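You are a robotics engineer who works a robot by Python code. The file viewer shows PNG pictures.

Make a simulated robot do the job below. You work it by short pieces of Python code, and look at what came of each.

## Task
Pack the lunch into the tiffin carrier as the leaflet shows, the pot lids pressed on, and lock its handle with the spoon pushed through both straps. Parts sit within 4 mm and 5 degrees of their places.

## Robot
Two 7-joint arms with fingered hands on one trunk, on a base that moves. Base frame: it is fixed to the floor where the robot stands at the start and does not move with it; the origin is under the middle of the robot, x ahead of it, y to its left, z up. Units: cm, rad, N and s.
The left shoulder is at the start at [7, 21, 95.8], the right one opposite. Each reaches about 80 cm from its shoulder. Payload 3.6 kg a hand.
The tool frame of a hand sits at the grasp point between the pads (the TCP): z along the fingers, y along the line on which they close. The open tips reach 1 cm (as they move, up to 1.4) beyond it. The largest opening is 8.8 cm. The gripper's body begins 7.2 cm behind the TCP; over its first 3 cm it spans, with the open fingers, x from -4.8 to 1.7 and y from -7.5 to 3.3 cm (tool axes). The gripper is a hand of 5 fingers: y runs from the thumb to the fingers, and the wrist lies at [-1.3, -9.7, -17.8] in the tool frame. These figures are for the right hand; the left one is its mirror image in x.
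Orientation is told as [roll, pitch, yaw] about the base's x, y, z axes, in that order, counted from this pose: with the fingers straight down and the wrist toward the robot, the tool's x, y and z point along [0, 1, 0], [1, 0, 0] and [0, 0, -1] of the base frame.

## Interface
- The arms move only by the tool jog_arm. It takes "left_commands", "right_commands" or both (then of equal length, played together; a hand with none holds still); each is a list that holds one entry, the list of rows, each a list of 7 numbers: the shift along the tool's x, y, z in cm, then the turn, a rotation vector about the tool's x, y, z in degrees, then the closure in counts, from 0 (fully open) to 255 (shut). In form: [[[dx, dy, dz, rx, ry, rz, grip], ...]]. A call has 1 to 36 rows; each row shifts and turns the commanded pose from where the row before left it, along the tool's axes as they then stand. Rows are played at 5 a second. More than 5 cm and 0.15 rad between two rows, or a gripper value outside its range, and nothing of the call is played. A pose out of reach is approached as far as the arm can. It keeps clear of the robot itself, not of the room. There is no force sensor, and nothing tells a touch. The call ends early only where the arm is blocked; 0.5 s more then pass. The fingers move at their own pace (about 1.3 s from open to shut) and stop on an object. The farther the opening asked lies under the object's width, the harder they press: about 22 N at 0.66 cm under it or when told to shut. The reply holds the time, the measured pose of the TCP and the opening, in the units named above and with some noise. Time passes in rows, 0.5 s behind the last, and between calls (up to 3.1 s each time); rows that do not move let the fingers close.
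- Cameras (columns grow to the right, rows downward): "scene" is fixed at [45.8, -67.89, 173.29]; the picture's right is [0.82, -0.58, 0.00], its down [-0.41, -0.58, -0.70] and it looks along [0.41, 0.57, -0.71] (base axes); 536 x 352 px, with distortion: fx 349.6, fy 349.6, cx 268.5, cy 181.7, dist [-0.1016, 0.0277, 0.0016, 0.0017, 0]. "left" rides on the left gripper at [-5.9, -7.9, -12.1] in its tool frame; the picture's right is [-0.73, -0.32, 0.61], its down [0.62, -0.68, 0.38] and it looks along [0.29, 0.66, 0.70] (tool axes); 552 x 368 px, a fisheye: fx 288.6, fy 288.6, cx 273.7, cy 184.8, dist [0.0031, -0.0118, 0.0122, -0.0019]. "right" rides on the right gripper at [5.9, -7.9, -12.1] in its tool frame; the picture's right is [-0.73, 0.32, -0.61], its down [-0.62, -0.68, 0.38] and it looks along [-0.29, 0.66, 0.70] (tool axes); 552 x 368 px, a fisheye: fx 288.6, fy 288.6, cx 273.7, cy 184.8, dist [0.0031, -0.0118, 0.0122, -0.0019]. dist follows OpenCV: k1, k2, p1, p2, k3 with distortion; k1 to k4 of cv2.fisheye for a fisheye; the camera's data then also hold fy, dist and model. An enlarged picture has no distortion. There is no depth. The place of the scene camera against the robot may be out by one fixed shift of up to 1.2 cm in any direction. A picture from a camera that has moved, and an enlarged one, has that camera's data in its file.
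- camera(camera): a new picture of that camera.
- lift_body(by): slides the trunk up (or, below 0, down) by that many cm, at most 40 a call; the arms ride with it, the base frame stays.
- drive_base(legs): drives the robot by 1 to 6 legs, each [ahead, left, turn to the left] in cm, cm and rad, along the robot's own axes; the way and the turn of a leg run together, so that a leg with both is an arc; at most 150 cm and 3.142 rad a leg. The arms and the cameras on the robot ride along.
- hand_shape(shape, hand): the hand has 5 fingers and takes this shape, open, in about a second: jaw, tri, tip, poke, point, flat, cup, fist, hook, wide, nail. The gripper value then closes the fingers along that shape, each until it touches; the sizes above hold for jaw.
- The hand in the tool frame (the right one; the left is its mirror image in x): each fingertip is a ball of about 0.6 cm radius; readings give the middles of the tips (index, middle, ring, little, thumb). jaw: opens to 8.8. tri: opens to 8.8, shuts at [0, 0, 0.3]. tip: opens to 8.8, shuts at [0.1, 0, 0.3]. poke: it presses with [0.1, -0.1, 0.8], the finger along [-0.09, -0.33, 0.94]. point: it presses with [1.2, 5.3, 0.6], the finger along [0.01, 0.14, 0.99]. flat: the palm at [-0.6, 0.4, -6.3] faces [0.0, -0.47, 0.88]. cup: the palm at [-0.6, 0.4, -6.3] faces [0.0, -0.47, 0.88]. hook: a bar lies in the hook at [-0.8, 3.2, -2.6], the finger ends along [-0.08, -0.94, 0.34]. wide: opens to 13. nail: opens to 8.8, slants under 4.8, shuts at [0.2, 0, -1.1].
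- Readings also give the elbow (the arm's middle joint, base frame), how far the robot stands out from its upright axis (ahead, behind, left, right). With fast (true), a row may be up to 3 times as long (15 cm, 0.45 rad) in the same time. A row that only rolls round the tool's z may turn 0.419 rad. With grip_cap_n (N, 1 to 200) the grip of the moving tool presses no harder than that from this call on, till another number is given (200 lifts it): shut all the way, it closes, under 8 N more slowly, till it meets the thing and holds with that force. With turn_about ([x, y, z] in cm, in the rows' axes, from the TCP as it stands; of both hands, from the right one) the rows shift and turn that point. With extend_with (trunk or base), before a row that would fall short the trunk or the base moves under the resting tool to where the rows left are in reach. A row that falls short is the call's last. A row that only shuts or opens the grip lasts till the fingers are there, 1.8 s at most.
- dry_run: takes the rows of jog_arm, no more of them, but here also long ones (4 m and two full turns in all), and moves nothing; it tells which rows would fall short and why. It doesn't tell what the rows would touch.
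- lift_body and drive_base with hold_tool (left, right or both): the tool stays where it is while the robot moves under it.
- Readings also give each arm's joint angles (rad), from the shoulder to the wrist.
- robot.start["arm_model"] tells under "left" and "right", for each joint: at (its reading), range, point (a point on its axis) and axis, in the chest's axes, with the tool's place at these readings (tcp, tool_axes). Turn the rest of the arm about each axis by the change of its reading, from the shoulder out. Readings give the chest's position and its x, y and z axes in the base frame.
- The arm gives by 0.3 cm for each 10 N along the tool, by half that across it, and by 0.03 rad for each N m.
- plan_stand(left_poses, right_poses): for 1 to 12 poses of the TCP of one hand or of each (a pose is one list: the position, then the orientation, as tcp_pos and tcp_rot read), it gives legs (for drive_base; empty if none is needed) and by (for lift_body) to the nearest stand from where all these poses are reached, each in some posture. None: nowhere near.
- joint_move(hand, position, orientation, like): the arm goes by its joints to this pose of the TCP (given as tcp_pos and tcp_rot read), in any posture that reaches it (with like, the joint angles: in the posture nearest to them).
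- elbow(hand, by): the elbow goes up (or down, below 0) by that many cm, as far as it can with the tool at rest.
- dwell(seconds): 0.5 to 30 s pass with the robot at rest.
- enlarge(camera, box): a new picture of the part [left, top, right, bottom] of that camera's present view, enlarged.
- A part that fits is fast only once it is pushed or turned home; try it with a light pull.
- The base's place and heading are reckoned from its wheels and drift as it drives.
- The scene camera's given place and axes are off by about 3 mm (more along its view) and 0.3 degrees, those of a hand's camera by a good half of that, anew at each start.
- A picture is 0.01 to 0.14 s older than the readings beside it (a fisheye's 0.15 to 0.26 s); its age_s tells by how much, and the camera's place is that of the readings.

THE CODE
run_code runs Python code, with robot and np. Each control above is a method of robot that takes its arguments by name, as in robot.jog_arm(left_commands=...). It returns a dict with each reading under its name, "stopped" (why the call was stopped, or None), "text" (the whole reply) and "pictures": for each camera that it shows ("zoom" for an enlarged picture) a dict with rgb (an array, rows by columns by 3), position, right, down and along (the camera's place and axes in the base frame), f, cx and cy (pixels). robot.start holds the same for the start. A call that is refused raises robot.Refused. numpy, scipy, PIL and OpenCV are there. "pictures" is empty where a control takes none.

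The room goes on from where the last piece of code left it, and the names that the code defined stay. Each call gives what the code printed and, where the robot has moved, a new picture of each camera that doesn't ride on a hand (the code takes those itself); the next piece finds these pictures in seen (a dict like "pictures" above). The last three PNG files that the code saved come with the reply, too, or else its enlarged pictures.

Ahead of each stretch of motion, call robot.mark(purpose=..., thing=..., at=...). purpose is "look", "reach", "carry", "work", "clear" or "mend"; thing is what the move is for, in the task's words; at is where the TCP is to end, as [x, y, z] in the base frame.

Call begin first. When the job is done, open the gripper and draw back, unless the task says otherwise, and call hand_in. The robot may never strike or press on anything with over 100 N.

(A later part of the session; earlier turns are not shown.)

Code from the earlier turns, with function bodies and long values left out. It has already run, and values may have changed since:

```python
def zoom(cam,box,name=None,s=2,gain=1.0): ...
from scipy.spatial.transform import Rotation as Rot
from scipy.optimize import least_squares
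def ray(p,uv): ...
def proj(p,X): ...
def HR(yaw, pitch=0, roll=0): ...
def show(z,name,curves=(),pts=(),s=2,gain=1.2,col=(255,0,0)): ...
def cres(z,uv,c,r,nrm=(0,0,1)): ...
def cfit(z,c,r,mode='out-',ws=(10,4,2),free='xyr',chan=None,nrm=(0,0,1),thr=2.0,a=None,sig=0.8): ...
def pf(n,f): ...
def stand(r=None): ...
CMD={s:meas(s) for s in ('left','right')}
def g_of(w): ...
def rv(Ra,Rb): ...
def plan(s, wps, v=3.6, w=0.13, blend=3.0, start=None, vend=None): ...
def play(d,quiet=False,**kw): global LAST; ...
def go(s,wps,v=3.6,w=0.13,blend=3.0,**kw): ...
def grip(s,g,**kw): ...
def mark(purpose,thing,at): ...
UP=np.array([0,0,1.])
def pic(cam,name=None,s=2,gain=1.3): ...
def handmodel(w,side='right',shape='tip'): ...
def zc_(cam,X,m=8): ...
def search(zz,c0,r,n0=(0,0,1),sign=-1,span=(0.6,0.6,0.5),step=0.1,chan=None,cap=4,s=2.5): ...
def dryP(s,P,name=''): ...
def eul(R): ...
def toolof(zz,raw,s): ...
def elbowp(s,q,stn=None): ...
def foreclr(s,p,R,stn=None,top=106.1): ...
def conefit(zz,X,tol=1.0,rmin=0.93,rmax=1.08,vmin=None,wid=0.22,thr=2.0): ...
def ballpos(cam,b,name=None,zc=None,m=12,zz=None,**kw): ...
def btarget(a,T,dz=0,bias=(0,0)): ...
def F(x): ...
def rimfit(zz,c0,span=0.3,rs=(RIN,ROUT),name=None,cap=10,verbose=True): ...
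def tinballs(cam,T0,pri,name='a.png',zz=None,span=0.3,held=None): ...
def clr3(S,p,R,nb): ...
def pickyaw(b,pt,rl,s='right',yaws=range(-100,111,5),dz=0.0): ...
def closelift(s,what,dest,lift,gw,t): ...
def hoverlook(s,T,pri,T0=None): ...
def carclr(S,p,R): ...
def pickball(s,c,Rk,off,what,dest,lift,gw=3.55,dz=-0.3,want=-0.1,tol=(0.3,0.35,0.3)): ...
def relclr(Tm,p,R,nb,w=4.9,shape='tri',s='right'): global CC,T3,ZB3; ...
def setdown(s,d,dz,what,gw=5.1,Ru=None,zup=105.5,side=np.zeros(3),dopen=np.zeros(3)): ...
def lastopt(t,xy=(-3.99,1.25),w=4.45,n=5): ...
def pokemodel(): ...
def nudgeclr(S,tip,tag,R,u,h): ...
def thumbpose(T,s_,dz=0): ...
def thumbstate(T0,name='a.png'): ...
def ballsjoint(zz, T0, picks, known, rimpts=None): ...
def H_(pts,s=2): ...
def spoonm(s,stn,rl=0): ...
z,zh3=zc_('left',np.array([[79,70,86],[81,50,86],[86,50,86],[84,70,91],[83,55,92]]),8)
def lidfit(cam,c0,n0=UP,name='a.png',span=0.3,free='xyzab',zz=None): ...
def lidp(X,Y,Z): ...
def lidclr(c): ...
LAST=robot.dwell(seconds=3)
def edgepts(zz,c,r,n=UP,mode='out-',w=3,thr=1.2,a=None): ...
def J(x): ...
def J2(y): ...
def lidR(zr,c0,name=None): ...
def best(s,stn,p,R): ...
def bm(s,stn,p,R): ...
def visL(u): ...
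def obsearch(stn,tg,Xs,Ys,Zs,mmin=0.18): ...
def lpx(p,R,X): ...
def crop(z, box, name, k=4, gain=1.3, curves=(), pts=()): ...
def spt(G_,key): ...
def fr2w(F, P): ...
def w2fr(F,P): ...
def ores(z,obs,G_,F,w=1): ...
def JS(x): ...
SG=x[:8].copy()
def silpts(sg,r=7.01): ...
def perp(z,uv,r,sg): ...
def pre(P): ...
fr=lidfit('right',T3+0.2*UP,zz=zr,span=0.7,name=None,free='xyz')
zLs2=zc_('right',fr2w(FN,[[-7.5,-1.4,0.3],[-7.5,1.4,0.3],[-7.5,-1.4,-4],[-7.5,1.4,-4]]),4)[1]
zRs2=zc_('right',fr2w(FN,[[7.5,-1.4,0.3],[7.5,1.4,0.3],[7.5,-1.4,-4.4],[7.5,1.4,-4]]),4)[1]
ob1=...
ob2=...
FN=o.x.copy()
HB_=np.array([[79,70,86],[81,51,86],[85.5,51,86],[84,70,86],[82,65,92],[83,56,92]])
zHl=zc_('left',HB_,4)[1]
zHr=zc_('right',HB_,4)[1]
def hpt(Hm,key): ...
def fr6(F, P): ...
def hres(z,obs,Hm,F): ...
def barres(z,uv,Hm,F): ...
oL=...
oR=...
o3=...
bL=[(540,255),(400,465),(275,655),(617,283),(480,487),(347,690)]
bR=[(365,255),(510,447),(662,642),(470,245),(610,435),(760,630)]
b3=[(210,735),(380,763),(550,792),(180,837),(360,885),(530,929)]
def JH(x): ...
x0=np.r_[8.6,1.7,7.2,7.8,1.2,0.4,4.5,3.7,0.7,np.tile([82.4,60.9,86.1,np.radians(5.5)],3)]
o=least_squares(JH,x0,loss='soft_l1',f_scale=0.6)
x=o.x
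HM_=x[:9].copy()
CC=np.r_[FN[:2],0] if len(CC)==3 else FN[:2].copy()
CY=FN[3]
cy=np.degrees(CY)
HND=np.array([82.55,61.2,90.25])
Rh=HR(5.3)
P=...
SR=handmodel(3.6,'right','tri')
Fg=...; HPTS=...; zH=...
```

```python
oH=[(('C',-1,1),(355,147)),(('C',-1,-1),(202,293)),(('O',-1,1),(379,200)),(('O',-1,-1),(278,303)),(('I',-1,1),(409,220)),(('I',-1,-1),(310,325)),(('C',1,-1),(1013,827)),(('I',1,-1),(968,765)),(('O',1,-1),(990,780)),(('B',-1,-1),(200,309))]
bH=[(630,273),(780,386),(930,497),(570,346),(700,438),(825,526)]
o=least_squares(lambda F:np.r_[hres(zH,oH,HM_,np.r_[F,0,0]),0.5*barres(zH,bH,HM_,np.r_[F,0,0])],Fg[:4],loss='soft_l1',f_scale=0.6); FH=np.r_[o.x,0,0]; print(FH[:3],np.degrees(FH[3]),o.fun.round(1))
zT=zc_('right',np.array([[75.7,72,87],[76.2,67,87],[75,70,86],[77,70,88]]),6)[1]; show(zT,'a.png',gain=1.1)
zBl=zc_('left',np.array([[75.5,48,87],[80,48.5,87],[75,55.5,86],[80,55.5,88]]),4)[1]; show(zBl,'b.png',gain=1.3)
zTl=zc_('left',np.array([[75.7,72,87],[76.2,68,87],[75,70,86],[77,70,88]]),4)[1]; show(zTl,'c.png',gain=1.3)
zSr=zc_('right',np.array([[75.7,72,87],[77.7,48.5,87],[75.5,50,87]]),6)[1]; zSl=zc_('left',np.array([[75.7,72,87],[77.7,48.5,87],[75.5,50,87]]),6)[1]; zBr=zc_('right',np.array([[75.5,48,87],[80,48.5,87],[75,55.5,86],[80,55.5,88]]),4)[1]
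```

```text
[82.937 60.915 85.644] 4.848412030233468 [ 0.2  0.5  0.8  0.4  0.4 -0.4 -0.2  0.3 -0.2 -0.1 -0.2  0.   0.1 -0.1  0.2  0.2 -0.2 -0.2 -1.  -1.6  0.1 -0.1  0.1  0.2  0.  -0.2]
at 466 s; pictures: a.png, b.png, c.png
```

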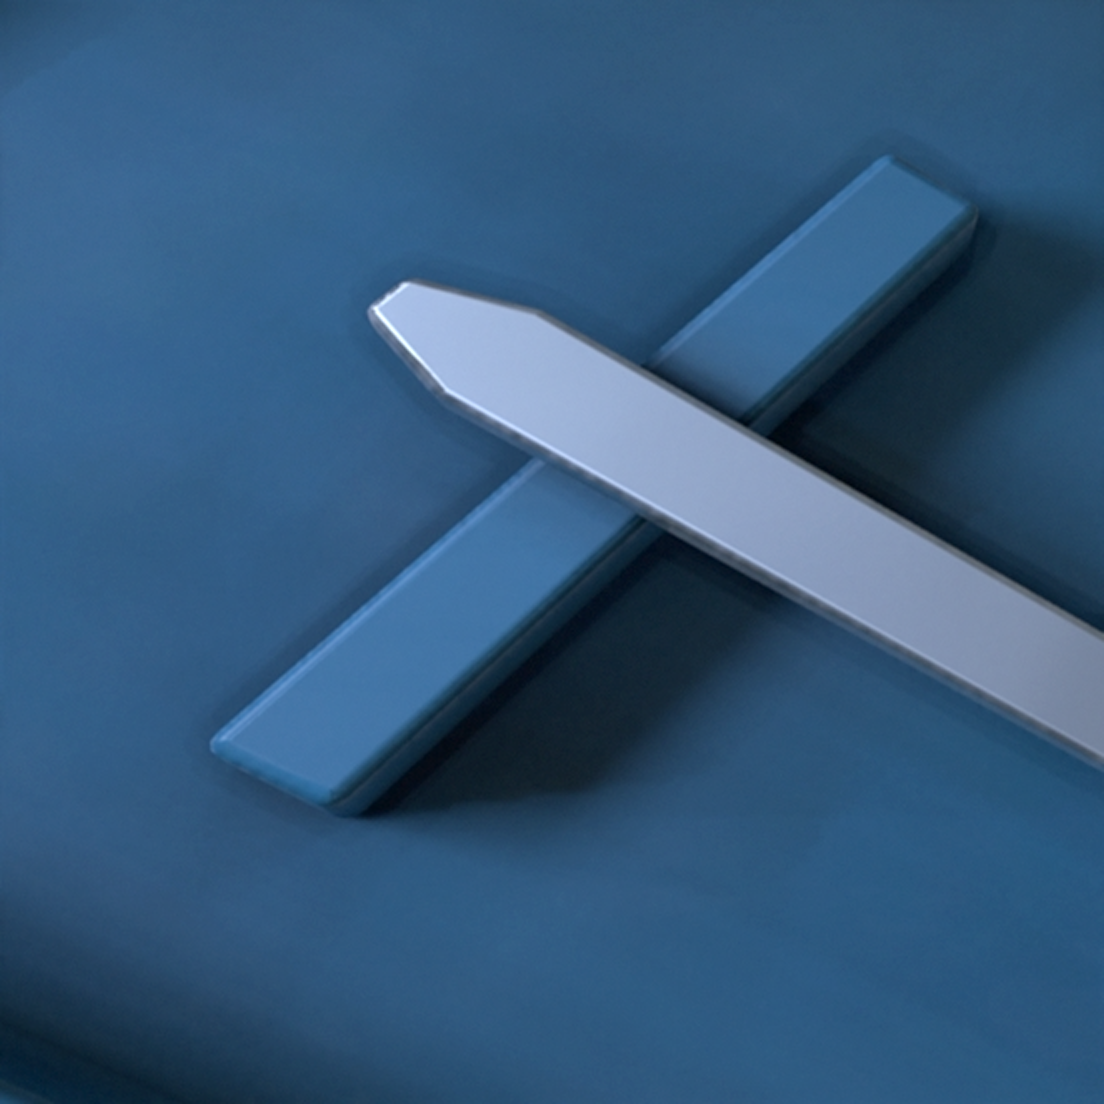

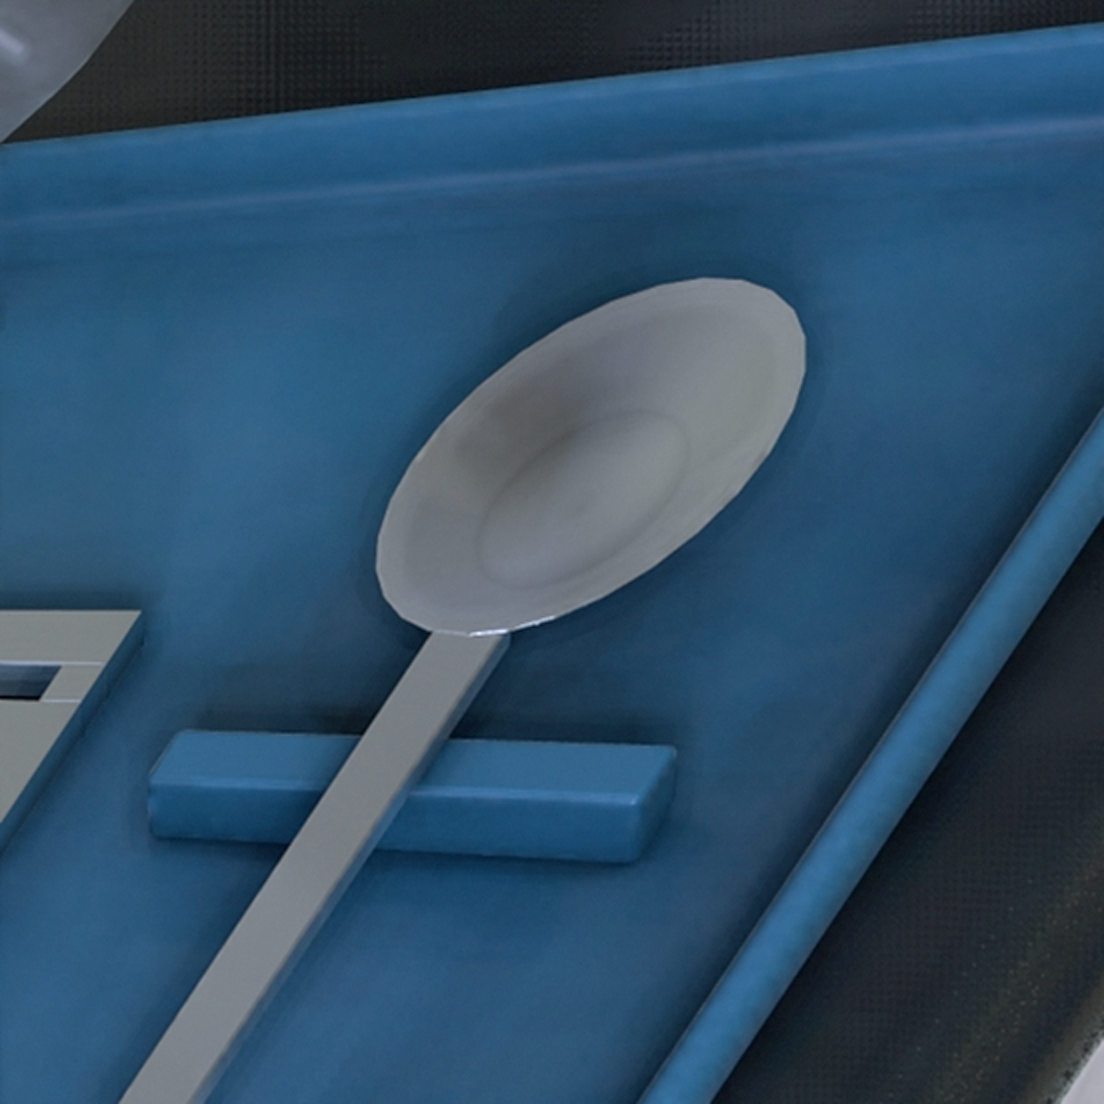

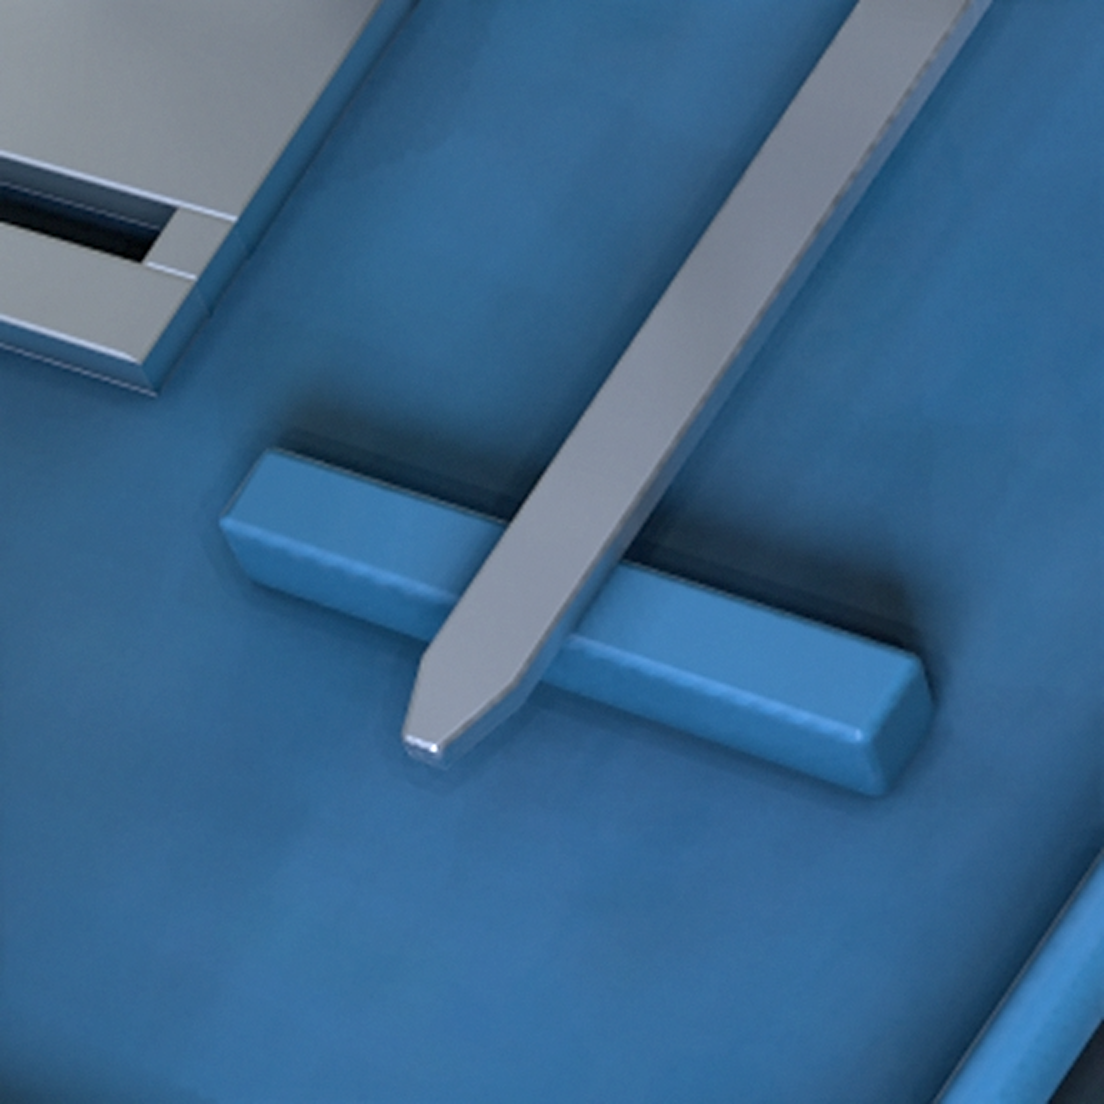

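```python
Rh=HR(4.85); pk=np.r_[FH[:2],FH[2]+HM_[6]+0.2]
mark('reach','handle',pk)
go('right',[(pk+2.2*UP,Rh),(pk,Rh,None,0.8)],v=1.8,blend=0.6); print(LAST['right_fingertips'])
zH=zc_('right',HPTS(FH),8)[1]; show(zH,'a.png',pts=HPTS(FH),gain=1.2)
zHl2=zc_('left',np.array([pk+[0,-3,-1],pk+[0,4.5,-1],pk+[3,0,2],pk+[-3,0,2]]),4)[1]; show(zHl2,'b.png',gain=1.4)
```

```text
t 468.7 stopped None chest [34.54, 42.5, 122.19]
  right [82.85, 60.73, 89.85] [-0.1, 0.1, 5.2] w 3.6 q [1.38, -0.07, -1.83, 1.42, 0.75, -1.35, 1.73] elb [72.43, 30.26, 115.87]
  lag [-0.09 -0.19  0.08] [-0.12  0.05  0.31]
[[0.73, 2.41, 0.23], [-0.7, 2.4, 0.33], [-2.12, -0.58, -4.53], [-3.13, -0.64, -5.16], [-0.01, -2.46, 0.33]]
at 469 s; pictures: scene, a.png, b.png
```

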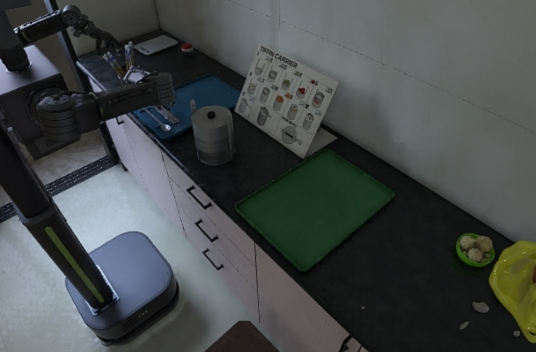

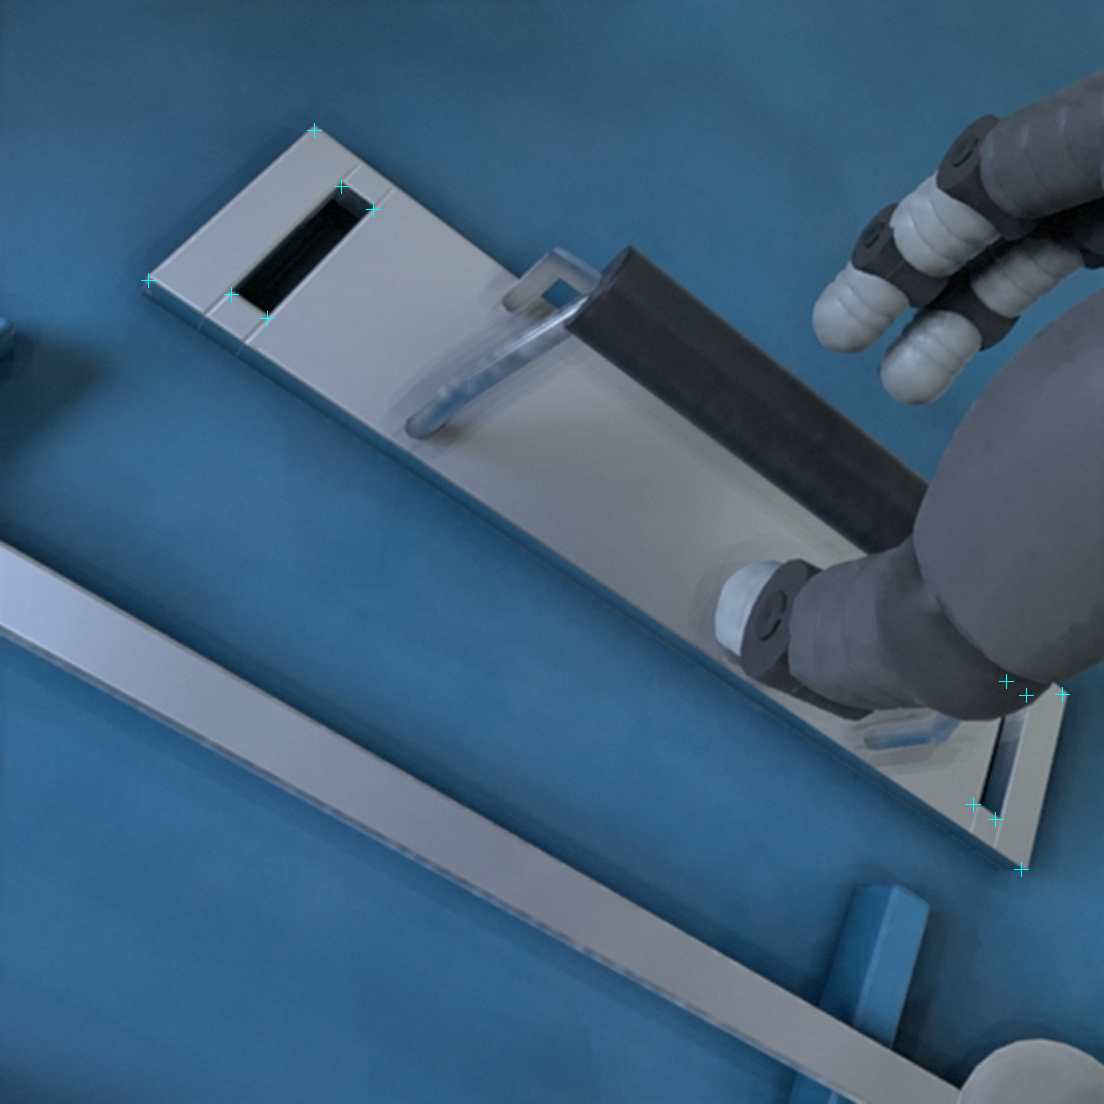

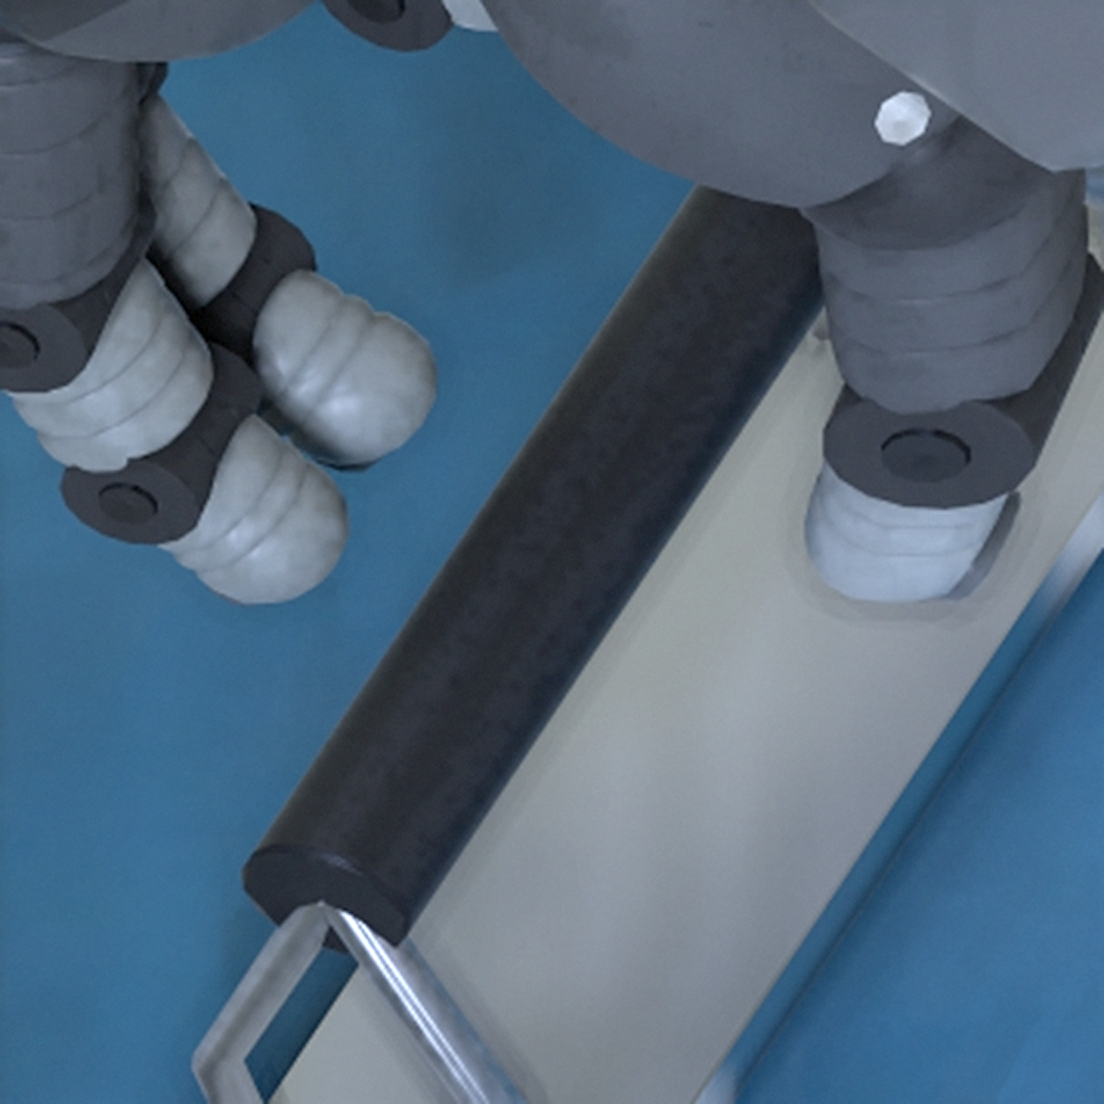

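```python
oH=[(('C',-1,1),(315,125)),(('C',-1,-1),(148,276)),(('O',-1,1),(341,181)),(('O',-1,-1),(232,290)),(('I',-1,1),(375,206)),(('I',-1,-1),(268,316)),(('C',1,-1),(1026,870)),(('I',1,-1),(979,803)),(('O',1,-1),(1001,819)),(('C',1,1),(1067,692))]
o=least_squares(lambda F:hres(zH,oH,HM_,np.r_[F,0,0]),FH[:4],loss='soft_l1',f_scale=0.6); FH=np.r_[o.x,0,0]; print(FH[:3],np.degrees(FH[3]),o.fun.std())
p,R=CMD['right']; print('bar in tool',R.T@(fr6(FH,[0,0,HM_[6]])[0]-p))
tips=p+np.array(LAST['right_fingertips'])[[0,1,4]]@R.T
E=fr6(FH,[[-HM_[7],0,HM_[6]]]); u=(proj(zHl2,np.r_[tips,E])+0.5)*2-0.5; print(u.round(0))
sh=np.array([325,897])-u[3]; print((u+sh).round(0),'seen: (275,530),(362,388),(885,535)')
print('px per cm of height',((proj(zHl2,tips[0]+UP)-proj(zHl2,tips[0]))*2).round(0),'per cm along y',((proj(zHl2,tips[0]+R[:,1])-proj(zHl2,tips[0]))*2).round(0),'x',((proj(zHl2,tips[0]+R[:,0])-proj(zHl2,tips[0]))*2).round(0))
```

```text
[82.925 60.922 85.802] 4.909992361932147 0.3398141194937818
bar in tool [ 0.008 -0.011  0.042]
[[275. 531.]
 [371. 402.]
 [905. 529.]
 [312. 892.]]
[[288. 537.]
 [384. 407.]
 [918. 534.]
 [325. 897.]] seen: (275,530),(362,388),(885,535)
px per cm of height [-29. -78.] per cm along y [-105.  -12.] x [-64.  96.]
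at 469 s; pictures: none, as the robot has not moved
```

```python
grip('right',255,grip_cap_n=18); print(LAST['right_fingertips'])
p,R=CMD['right']; mark('carry','handle',fr2w(FN,[0,0,-2.57+HM_[6]])[0])
go('right',[(p+3*UP,R)],v=1.4); print(LAST['right_fingertips'])
Fg=FH+np.array([0,0,3,0,0,0])
zH=zc_('right',HPTS(Fg),8)[1]; show(zH,'a.png',pts=HPTS(Fg),gain=1.2)
zHl2=zc_('left',np.r_[HPTS(Fg),[CMD['right'][0]]],4)[1]; show(zHl2,'b.png',gain=1.3)
```

```text
t 470.5 stopped None chest [34.56, 42.51, 122.19]
  right [82.86, 60.73, 89.81] [-0.1, 0.1, 5.2] w 0.49 q [1.38, -0.07, -1.83, 1.42, 0.75, -1.35, 1.73] elb [72.43, 30.26, 115.87]
  lag [-0.08 -0.19  0.04] [-0.12  0.05  0.31]
[[0.72, 0.19, 0.14], [-0.76, 0.15, 0.01], [-2.09, -0.6, -4.93], [-3.03, -0.6, -5.36], [0.15, -0.25, -0.19]]
t 471.8 stopped None chest [34.56, 42.51, 122.16]
  right [83.07, 60.8, 92.83] [-0.1, 0.2, 5.2] w 0.0 q [1.41, -0.05, -1.76, 1.46, 0.77, -1.41, 1.69] elb [72.77, 29.63, 117.02]
  lag [ 0.13 -0.12  0.06] [-0.13  0.16  0.31]
[[0.57, 0.19, 0.3], [-0.7, -0.31, 0.1], [-2.11, -0.47, -5.46], [-3.1, -0.44, -5.9], [0.13, -0.35, 0.11]]
at 472 s; pictures: scene, a.png, b.png
```

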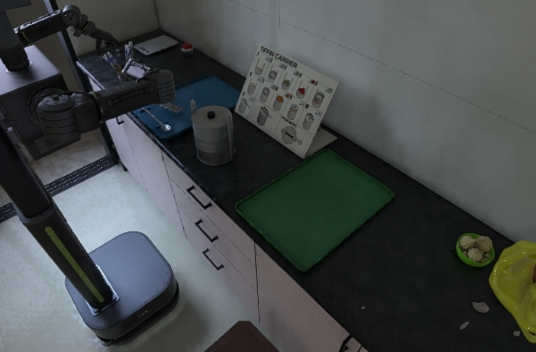

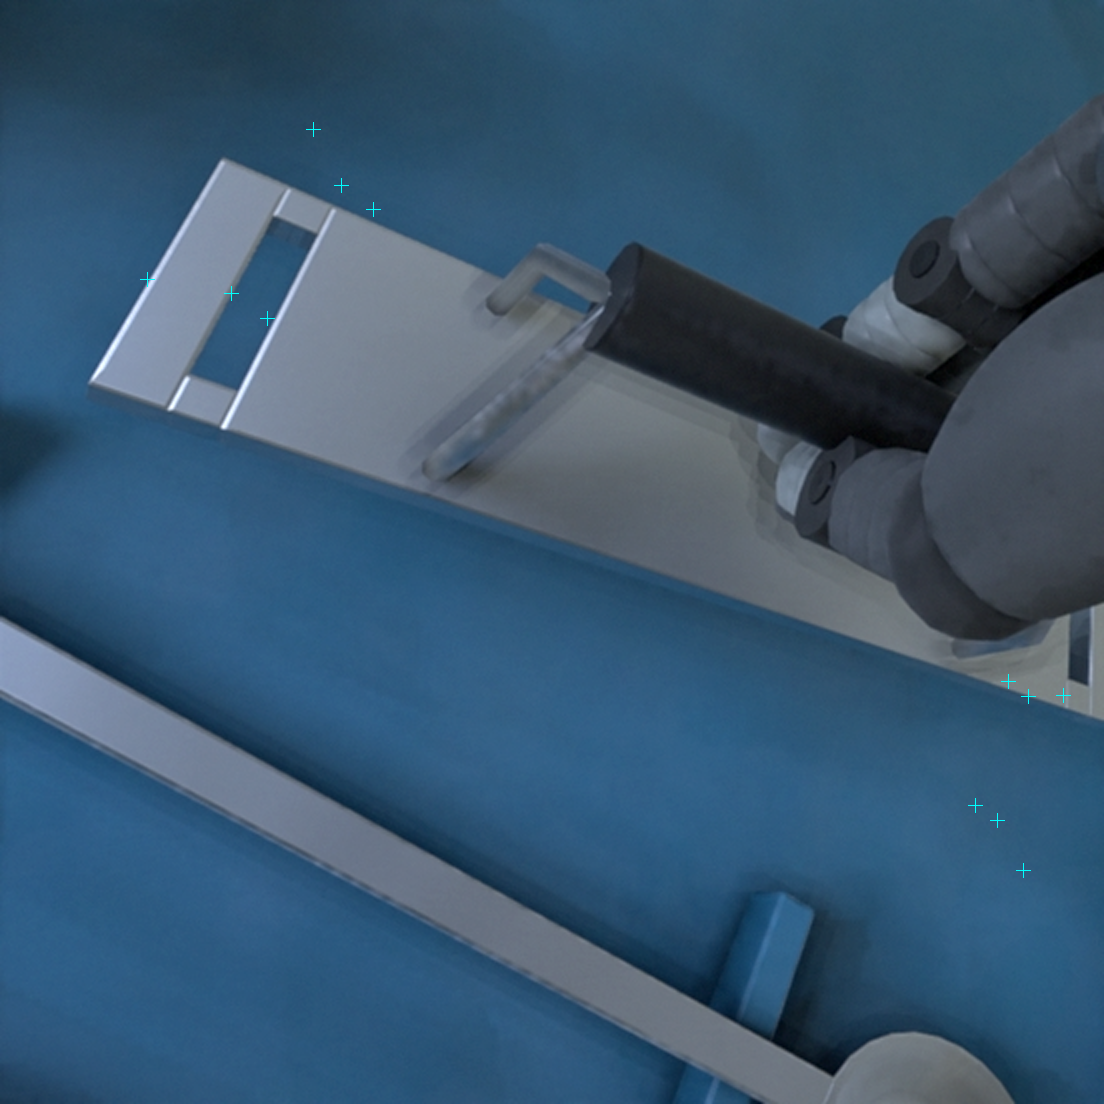

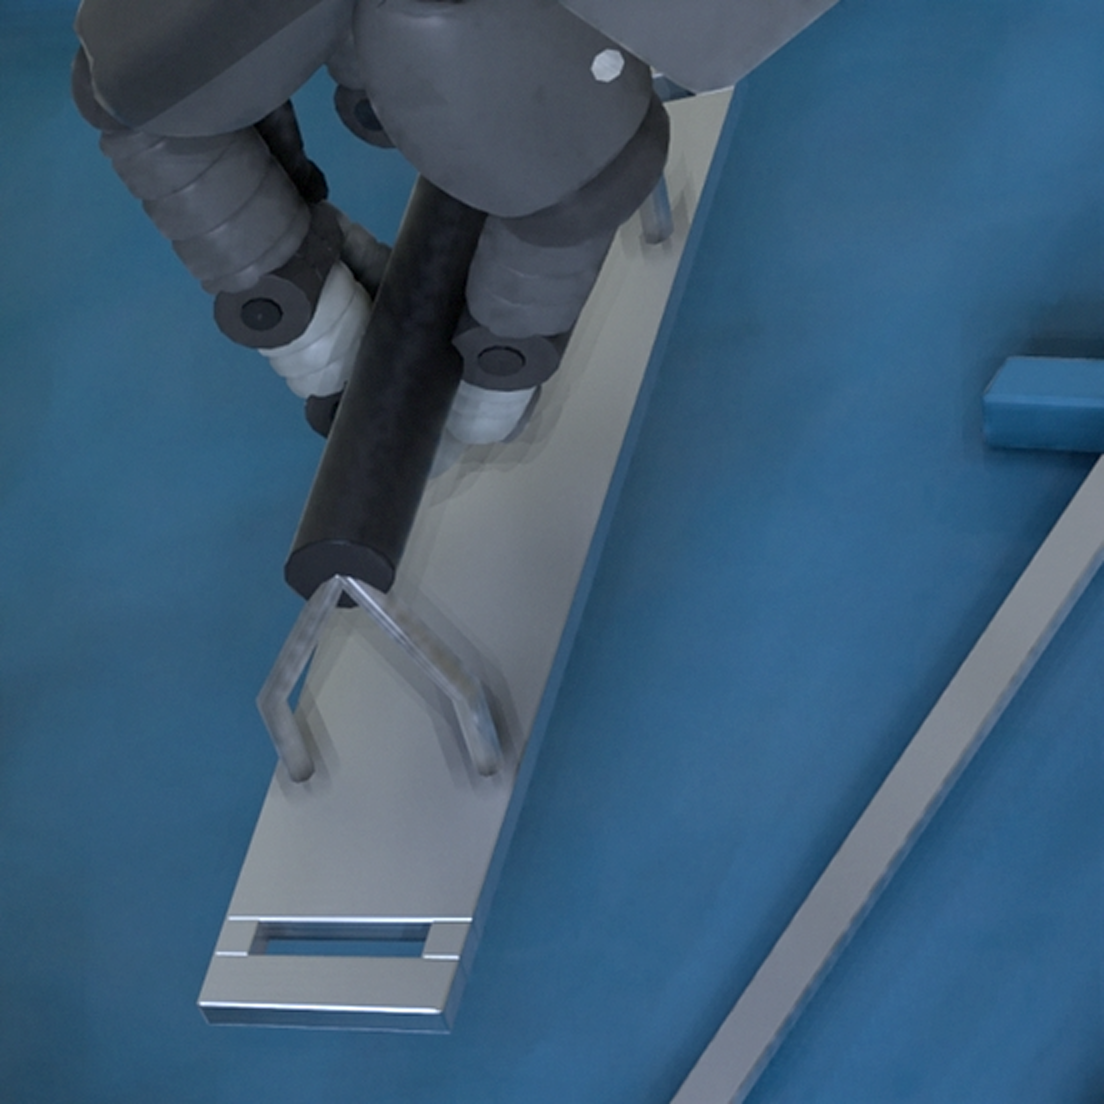

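```python
oH=[(('C',-1,1),(222,157)),(('C',-1,-1),(89,382)),(('O',-1,1),(275,217)),(('I',-1,1),(321,235)),(('I',-1,-1),(238,389)),(('O',-1,-1),(189,375)),(('EO',-1,1),(291,189)),(('EI',-1,1),(335,209)),(('EO',-1,-1),(169,410)),(('EI',-1,-1),(224,428)),(('I',1,-1),(1068,679)),(('O',1,-1),(1090,686))]
bH=[(640,244),(800,322),(950,394),(595,350),(700,393),(820,443)]
o=least_squares(lambda F:np.r_[hres(zH,oH,HM_,F),0.7*barres(zH,bH,HM_,F)],Fg,loss='soft_l1',f_scale=0.6); F1=o.x.copy(); print(F1[:3],np.degrees(F1[3:]),o.fun.round(1))
oL2=[(('C',-1,1),(199,1003)),(('C',-1,-1),(444,1011)),(('B',-1,1),(207,1023)),(('B',-1,-1),(450,1033)),(('I',-1,1),(258,922)),(('I',-1,-1),(432,923)),(('O',-1,-1),(423,957)),(('O',-1,1),(248,955)),(('EI',-1,1),(228,918)),(('EI',-1,-1),(471,920)),(('EO',-1,1),(216,953)),(('EO',-1,-1),(459,957)),(('E',-1,0),(340,572)),(('EI',1,-1),(733,89))]
bL2=[(415,185),(350,375),(290,555),(483,235),(425,485),(396,570)]
o=least_squares(lambda F:np.r_[hres(zHl2,oL2,HM_,F),0.7*barres(zHl2,bL2,HM_,F)],F1,loss='soft_l1',f_scale=0.6); F2=o.x.copy(); print(F2[:3],np.degrees(F2[3:]),o.fun.round(1))
p,R=CMD['right']; print('bar in tool',R.T@(fr6(F1,[0,0,HM_[6]])[0]-p))
```

```text
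[83.19  61.042 90.388] [20.141  0.889 -1.058] [ 0.6  0.8  0.5  0.8 -0.2 -0.1 -1.5 -0.   0.5  1.   0.5 -0.5 -0.4 -0.6 -1.3 -1.4  0.7  0.1 -1.6 -0.5 -0.1  0.1 -0.   0.4 -0.1 -0.6 -0.7 -0.1 -0.5 -0.6]
[83.182 60.994 90.485] [20.242  1.119 -1.561] [-0.1  0.5 -1.   0.1  1.4  0.4  0.3 -0.3  1.  -0.6  0.2 -0.8 -0.9 -0.2  0.5 -0.5 -0.7  1.3 -0.4  0.8 -0.2  0.3  0.   0.  -0.  -0.5 -0.3 -0.2  0.3  0.4  0.1
 -6.   0.3  0.1]
bar in tool [ 0.159  0.185 -1.543]
at 472 s; pictures: none, as the robot has not moved
```

```python
def F2M(F): # frame -> (origin, axes X,Y,Z as columns)
    o_=fr6(F,[0,0,0])[0]; return o_,(fr6(F,np.eye(3))-o_).T
def M2F(o_,M):
    yaw=np.arctan2(M[1,1],M[0,1]); s=least_squares(lambda a:(F2M(np.r_[o_,a])[1]-M).ravel(),[yaw,0,0]); return np.r_[o_,s.x]
def holdT(s,F): p,R=CMD[s]; o_,M=F2M(F); return R.T@(o_-p),R.T@M
def held(s,T,pose=None): p,R=CMD[s] if pose is None else pose; return M2F(p+R@T[0],R@T[1])
def handfor(T,F): o_,M=F2M(F); R=M@T[1].T; return o_-R@T[0],R
TH=holdT('right',np.r_[F1[:3],(F1[3:]+F2[3:])/2])
tgt=lambda dz,dx=0,dy=0:np.r_[fr2w(FN,[dx,dy,dz])[0],FN[3],0,0]
pe,Re=handfor(TH,tgt(0.6+1.0)); print(pe,eul(Re))
p,R=CMD['right']; Rm=R@Rot.from_rotvec(rv(R,Re)*0.5).as_matrix()
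P=plan('right',[(np.r_[p[:2]+[0.2,-1.5],106],R),(np.array([84.5,49,112.5]),Rm),(pe+[-0.3,2,2.2],Re),(pe,Re,None,1.0)],v=2.6,blend=[4,4,1.5])
for p_,R_,g in P:
    Q=w2fr(FN,fr6(held('right',TH,(p_,R_)),[[x_,y_,-0.6] for x_ in np.linspace(-8.6,8.6,18) for y_ in (-1.7,1.7)]))
    print(p_.round(1),'plate clear %.1f'%np.hypot(np.maximum(np.hypot(Q[:,0],Q[:,1])-7.8,0),np.maximum(Q[:,2],0)).min(),'m %.2f'%bm('right',stand(),p_,R_))
if dryP('right',P):
    play({'right':P}); print(LAST['right_fingertips'])
    Fg=held('right',TH)
    zH=zc_('right',HPTS(Fg),8)[1]; show(zH,'a.png',pts=HPTS(Fg),gain=1.2)
    SPT=lambda F,s:fr2w(F,[spt(SG,(s,f,k,y)) for f in 'io' for k in ('T','S') for y in (-1,1)])
    zE=zc_('right',np.r_[fr6(Fg,[[-8.7,-1.7,0],[-8.7,1.7,0],[-6.5,1.7,0]]),fr2w(FN,[[-7.5,-1.2,-4]])],6)[1]; show(zE,'b.png',pts=SPT(FN,-1),gain=1.3)
    zE2=zc_('right',np.r_[fr6(Fg,[[8.7,-1.7,0],[8.7,1.7,0],[6.5,-1.7,0]]),fr2w(FN,[[7.5,-1.2,-4]])],6)[1]; show(zE2,'c.png',pts=SPT(FN,1),gain=1.3)
```

```text
[ 87.386  26.241 110.048] [0.01740670225594701, 0.022949394865598327, 0.1766175251363278]
[83.  60.8 93.8] plate clear 18.2 m 0.24
[83.  60.5 96. ] plate clear 18.0 m 0.24
[83.  60.3 98.5] plate clear 17.7 m 0.22
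[ 83.1  60.  101. ] plate clear 17.4 m 0.22
[ 83.1  59.6 103.5] plate clear 17.0 m 0.25
[ 83.2  58.6 105.7] plate clear 16.0 m 0.30
[ 83.5  56.9 107.5] plate clear 14.3 m 0.36
[ 83.7  54.8 108.9] plate clear 12.2 m 0.37
[ 84.   52.7 110.2] plate clear 10.2 m 0.39
[ 84.3  50.5 111.4] plate clear 8.3 m 0.41
[ 84.6  48.2 112.1] plate clear 6.4 m 0.40
[ 84.9  45.7 112.4] plate clear 4.6 m 0.36
[ 85.2  43.2 112.4] plate clear 3.5 m 0.31
[ 85.5  40.8 112.4] plate clear 3.4 m 0.33
[ 85.8  38.3 112.4] plate clear 3.3 m 0.37
[ 86.1  35.8 112.3] plate clear 3.3 m 0.38
[ 86.5  33.3 112.3] plate clear 3.3 m 0.31
[ 86.8  30.9 112.3] plate clear 3.2 m 0.27
[ 87.   28.6 112.1] plate clear 3.0 m 0.31
[ 87.2  27.4 111.3] plate clear 2.3 m 0.33
[ 87.3  26.8 110.6] plate clear 1.6 m 0.35
[ 87.4  26.2 110. ] plate clear 1.0 m 0.36
dry  every row is in reach
t 476.8 stopped None chest [34.5, 42.37, 122.05]
  right [87.36, 26.05, 109.96] [1.0, 1.2, 9.9] w 0.0 q [2.11, 1.05, -2.01, 2.09, 1.29, -1.11, 1.06] elb [61.82, -1.15, 130.12]
  lag [-0.03 -0.19 -0.09] [ 0.05 -0.1  -0.27]
[[0.72, 0.27, 0.37], [-0.7, -0.31, 0.1], [-2.15, -0.34, -5.49], [-3.09, -0.49, -6.01], [0.16, -0.35, 0.01]]
at 477 s; pictures: scene, a.png, b.png, c.png
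```

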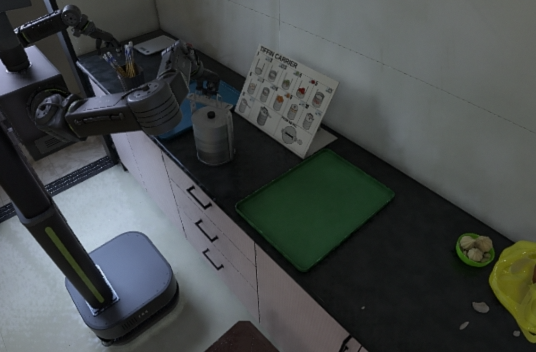

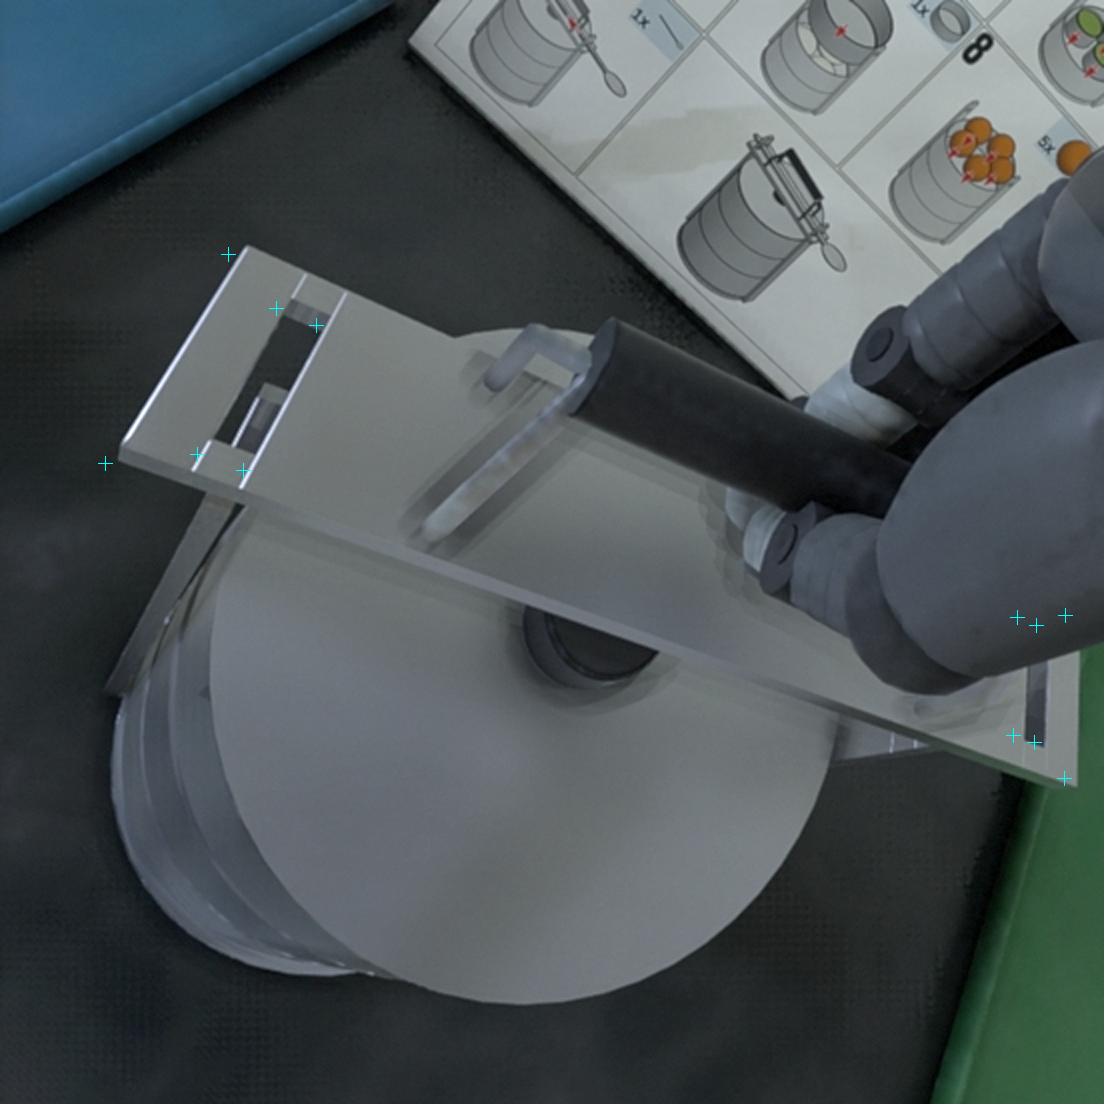

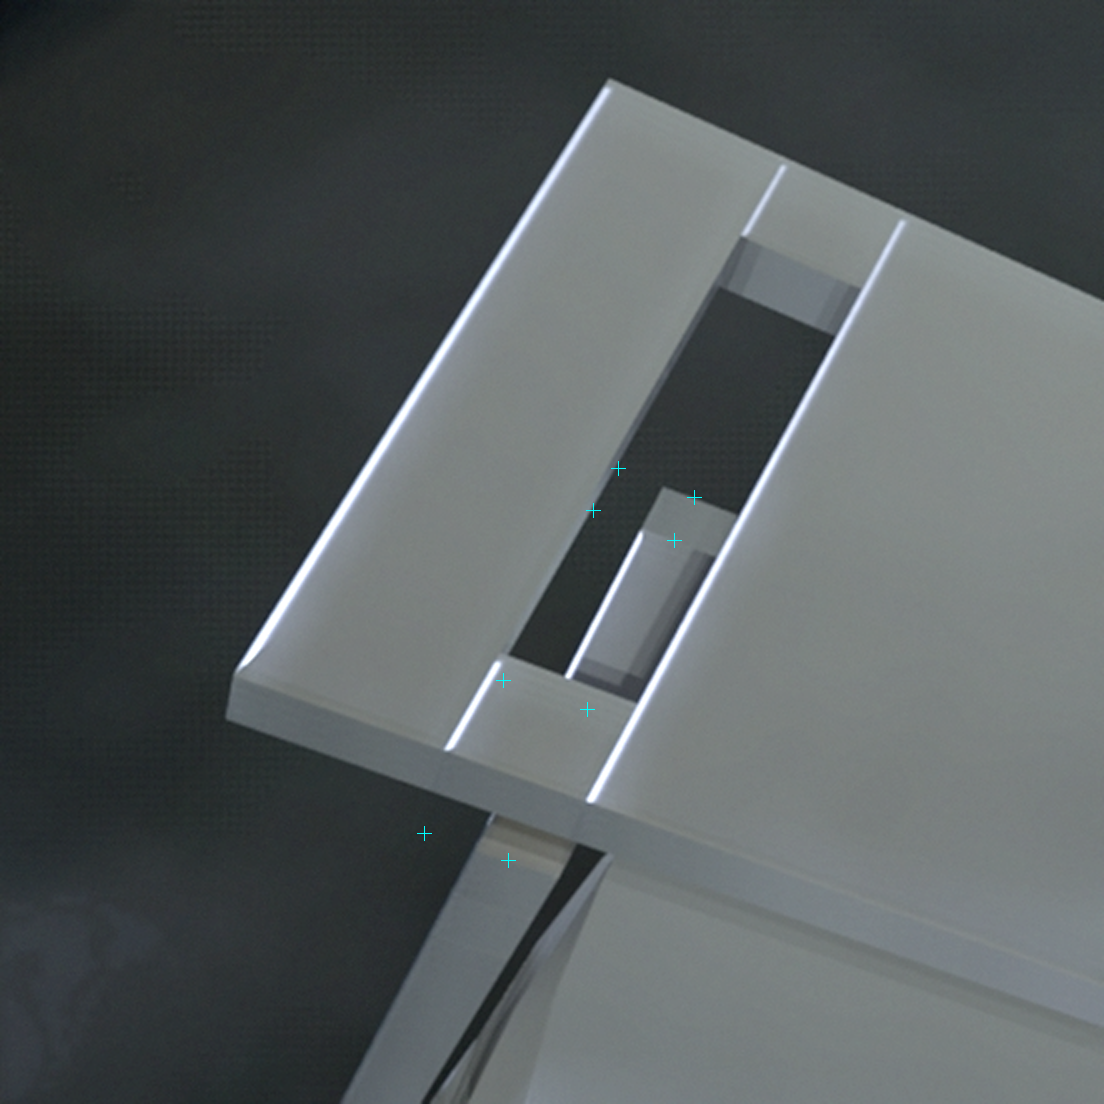

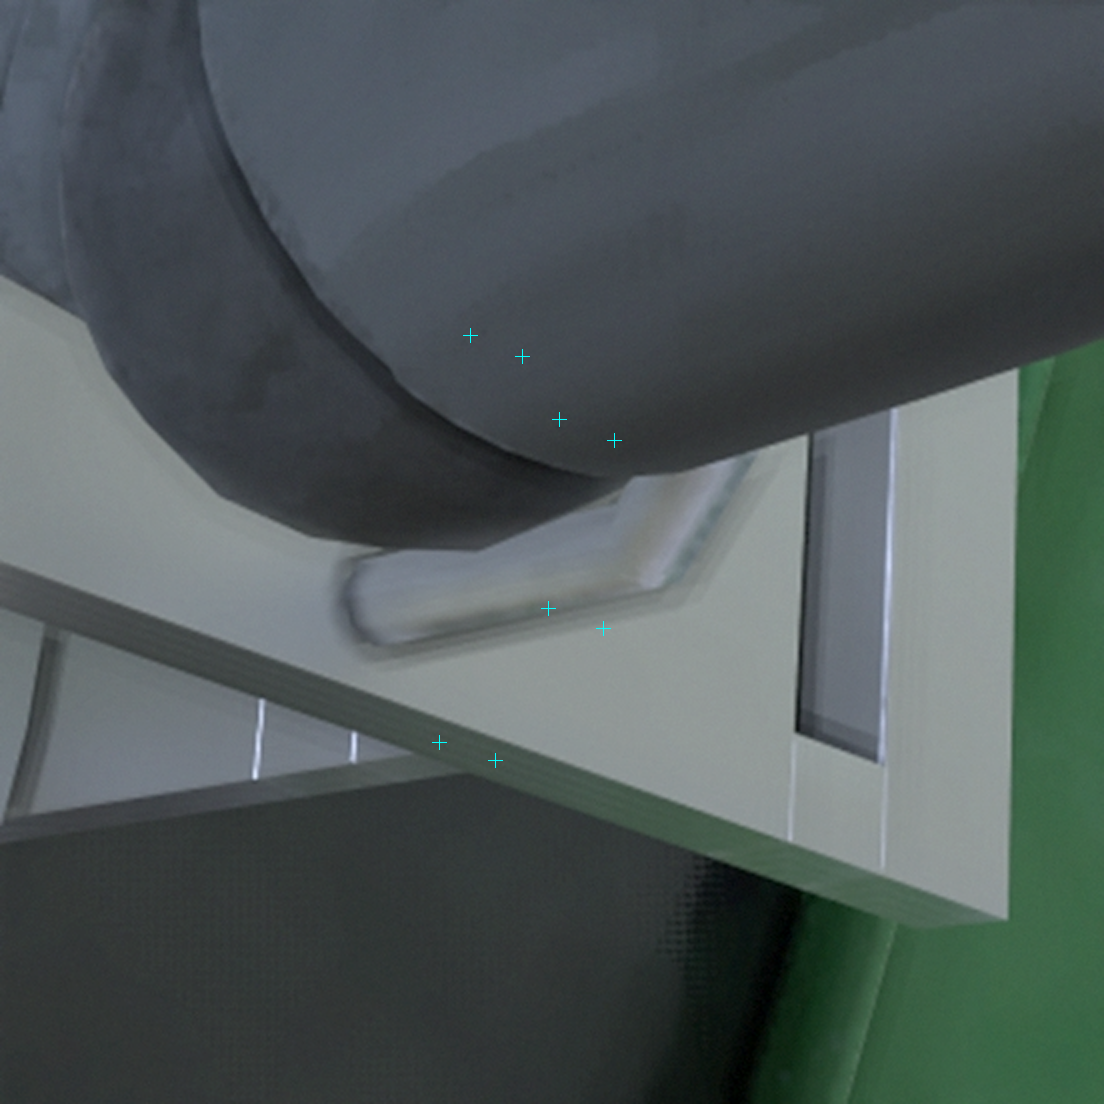

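```python
LIDF=np.array([0.056,0.113,-4.44])
def relfit(hobs,fobs,F0,G0,zlid=None,bars=()):
    uvl=None
    if zlid is not None:
        c=fr2w(G0,LIDF)[0]; c=search(zlid,c,7.01,UP,-1,(0.4,0.4,0.4),0.1); f=cfit(zlid,c,7.01,mode='out-',ws=(5,3,2),free='xyz',sig=0.9,thr=1.2); uvl=f['uv']; pf('lid',f)
    def J(x):
        F,G_=x[:6],x[6:]
        r=[w*hres(z,ob,HM_,F) for z,ob,w in hobs]+[w*ores(z,[(k,H_(u)) for k,u in ob],SG,G_) for z,ob,w in fobs]+[0.5*barres(z,b,HM_,F) for z,b in bars]
        if uvl is not None: r.append(0.6*cres(zlid,uvl,fr2w(G_,LIDF)[0],7.01))
        return np.concatenate(r)
    o=least_squares(J,np.r_[F0,G0],loss='soft_l1',f_scale=0.7); F,G_=o.x[:6],o.x[6:]
    Q=w2fr(G_,fr6(F,[[-7.485,0,-0.6],[7.485,0,-0.6]])); print('left slot (bottom) vs strap top',(Q[0]+[7.485,0,0]).round(2),'right',(Q[1]-[7.485,0,0]).round(2),'tiltX %.1f'%np.degrees(F[4]),'e %.2f'%o.fun.std(),'max',np.abs(o.fun).max().round(1))
    return F,G_
h1=[(('C',-1,1),(609,78)),(('C',-1,-1),(234,673)),(('B',-1,-1),(226,720)),(('O',-1,1),(744,236)),(('I',-1,1),(861,290)),(('O',-1,-1),(503,654)),(('I',-1,-1),(638,703)),(('EO',-1,1),(785,165)),(('EI',-1,1),(905,219)),(('EO',-1,-1),(446,750)),(('EI',-1,-1),(588,803))]
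h2=[(('I',1,-1),(796,731)),(('O',1,-1),(884,766)),(('EI',1,-1),(790,841)),(('EO',1,-1),(883,869)),(('C',1,-1),(1007,919)),(('B',1,-1),(925,930))]
f1=[((-1,'o','S',1),(664,487)),((-1,'o','T',1),(642,530)),((-1,'o','S',-1),(484,835)),((-1,'i','S',-1),(566,863))]
f2=[((1,'i','Eb',-1),(255,779)),((1,'i','Et',-1),(353,763))]
Fh,Gf=relfit([(zE,h1,0.5),(zE2,h2,0.5)],[(zE,f1,0.5),(zE2,f2,0.5)],Fg,FN,zH,[(zH,[(615,318),(760,389),(905,459),(576,415),(680,463),(790,509)])])
print(Fh[:3],np.degrees(Fh[3:]),Gf[:3],np.degrees(Gf[3])); print(holdT('right',Fh)[0],TH[0])
z=zoom('scene',[185,85,240,125],'a.png',2,1.5)
```

```text
lid c [87.824, 26.227, 101.473] r 7.010 n [0.0, 0.0] 66 0.18
left slot (bottom) vs strap top [-0.13  0.18  1.11] right [-0.13 -0.17  1.43] tiltX -0.6 e 0.55 max 2.4
[ 87.662  26.362 107.78 ] [23.916 -0.608 -1.216] [ 87.713  26.228 105.911] 25.292792775930053
[0.031 0.345 2.262] [0.105 0.262 2.383]
at 477 s; pictures: a.png
```

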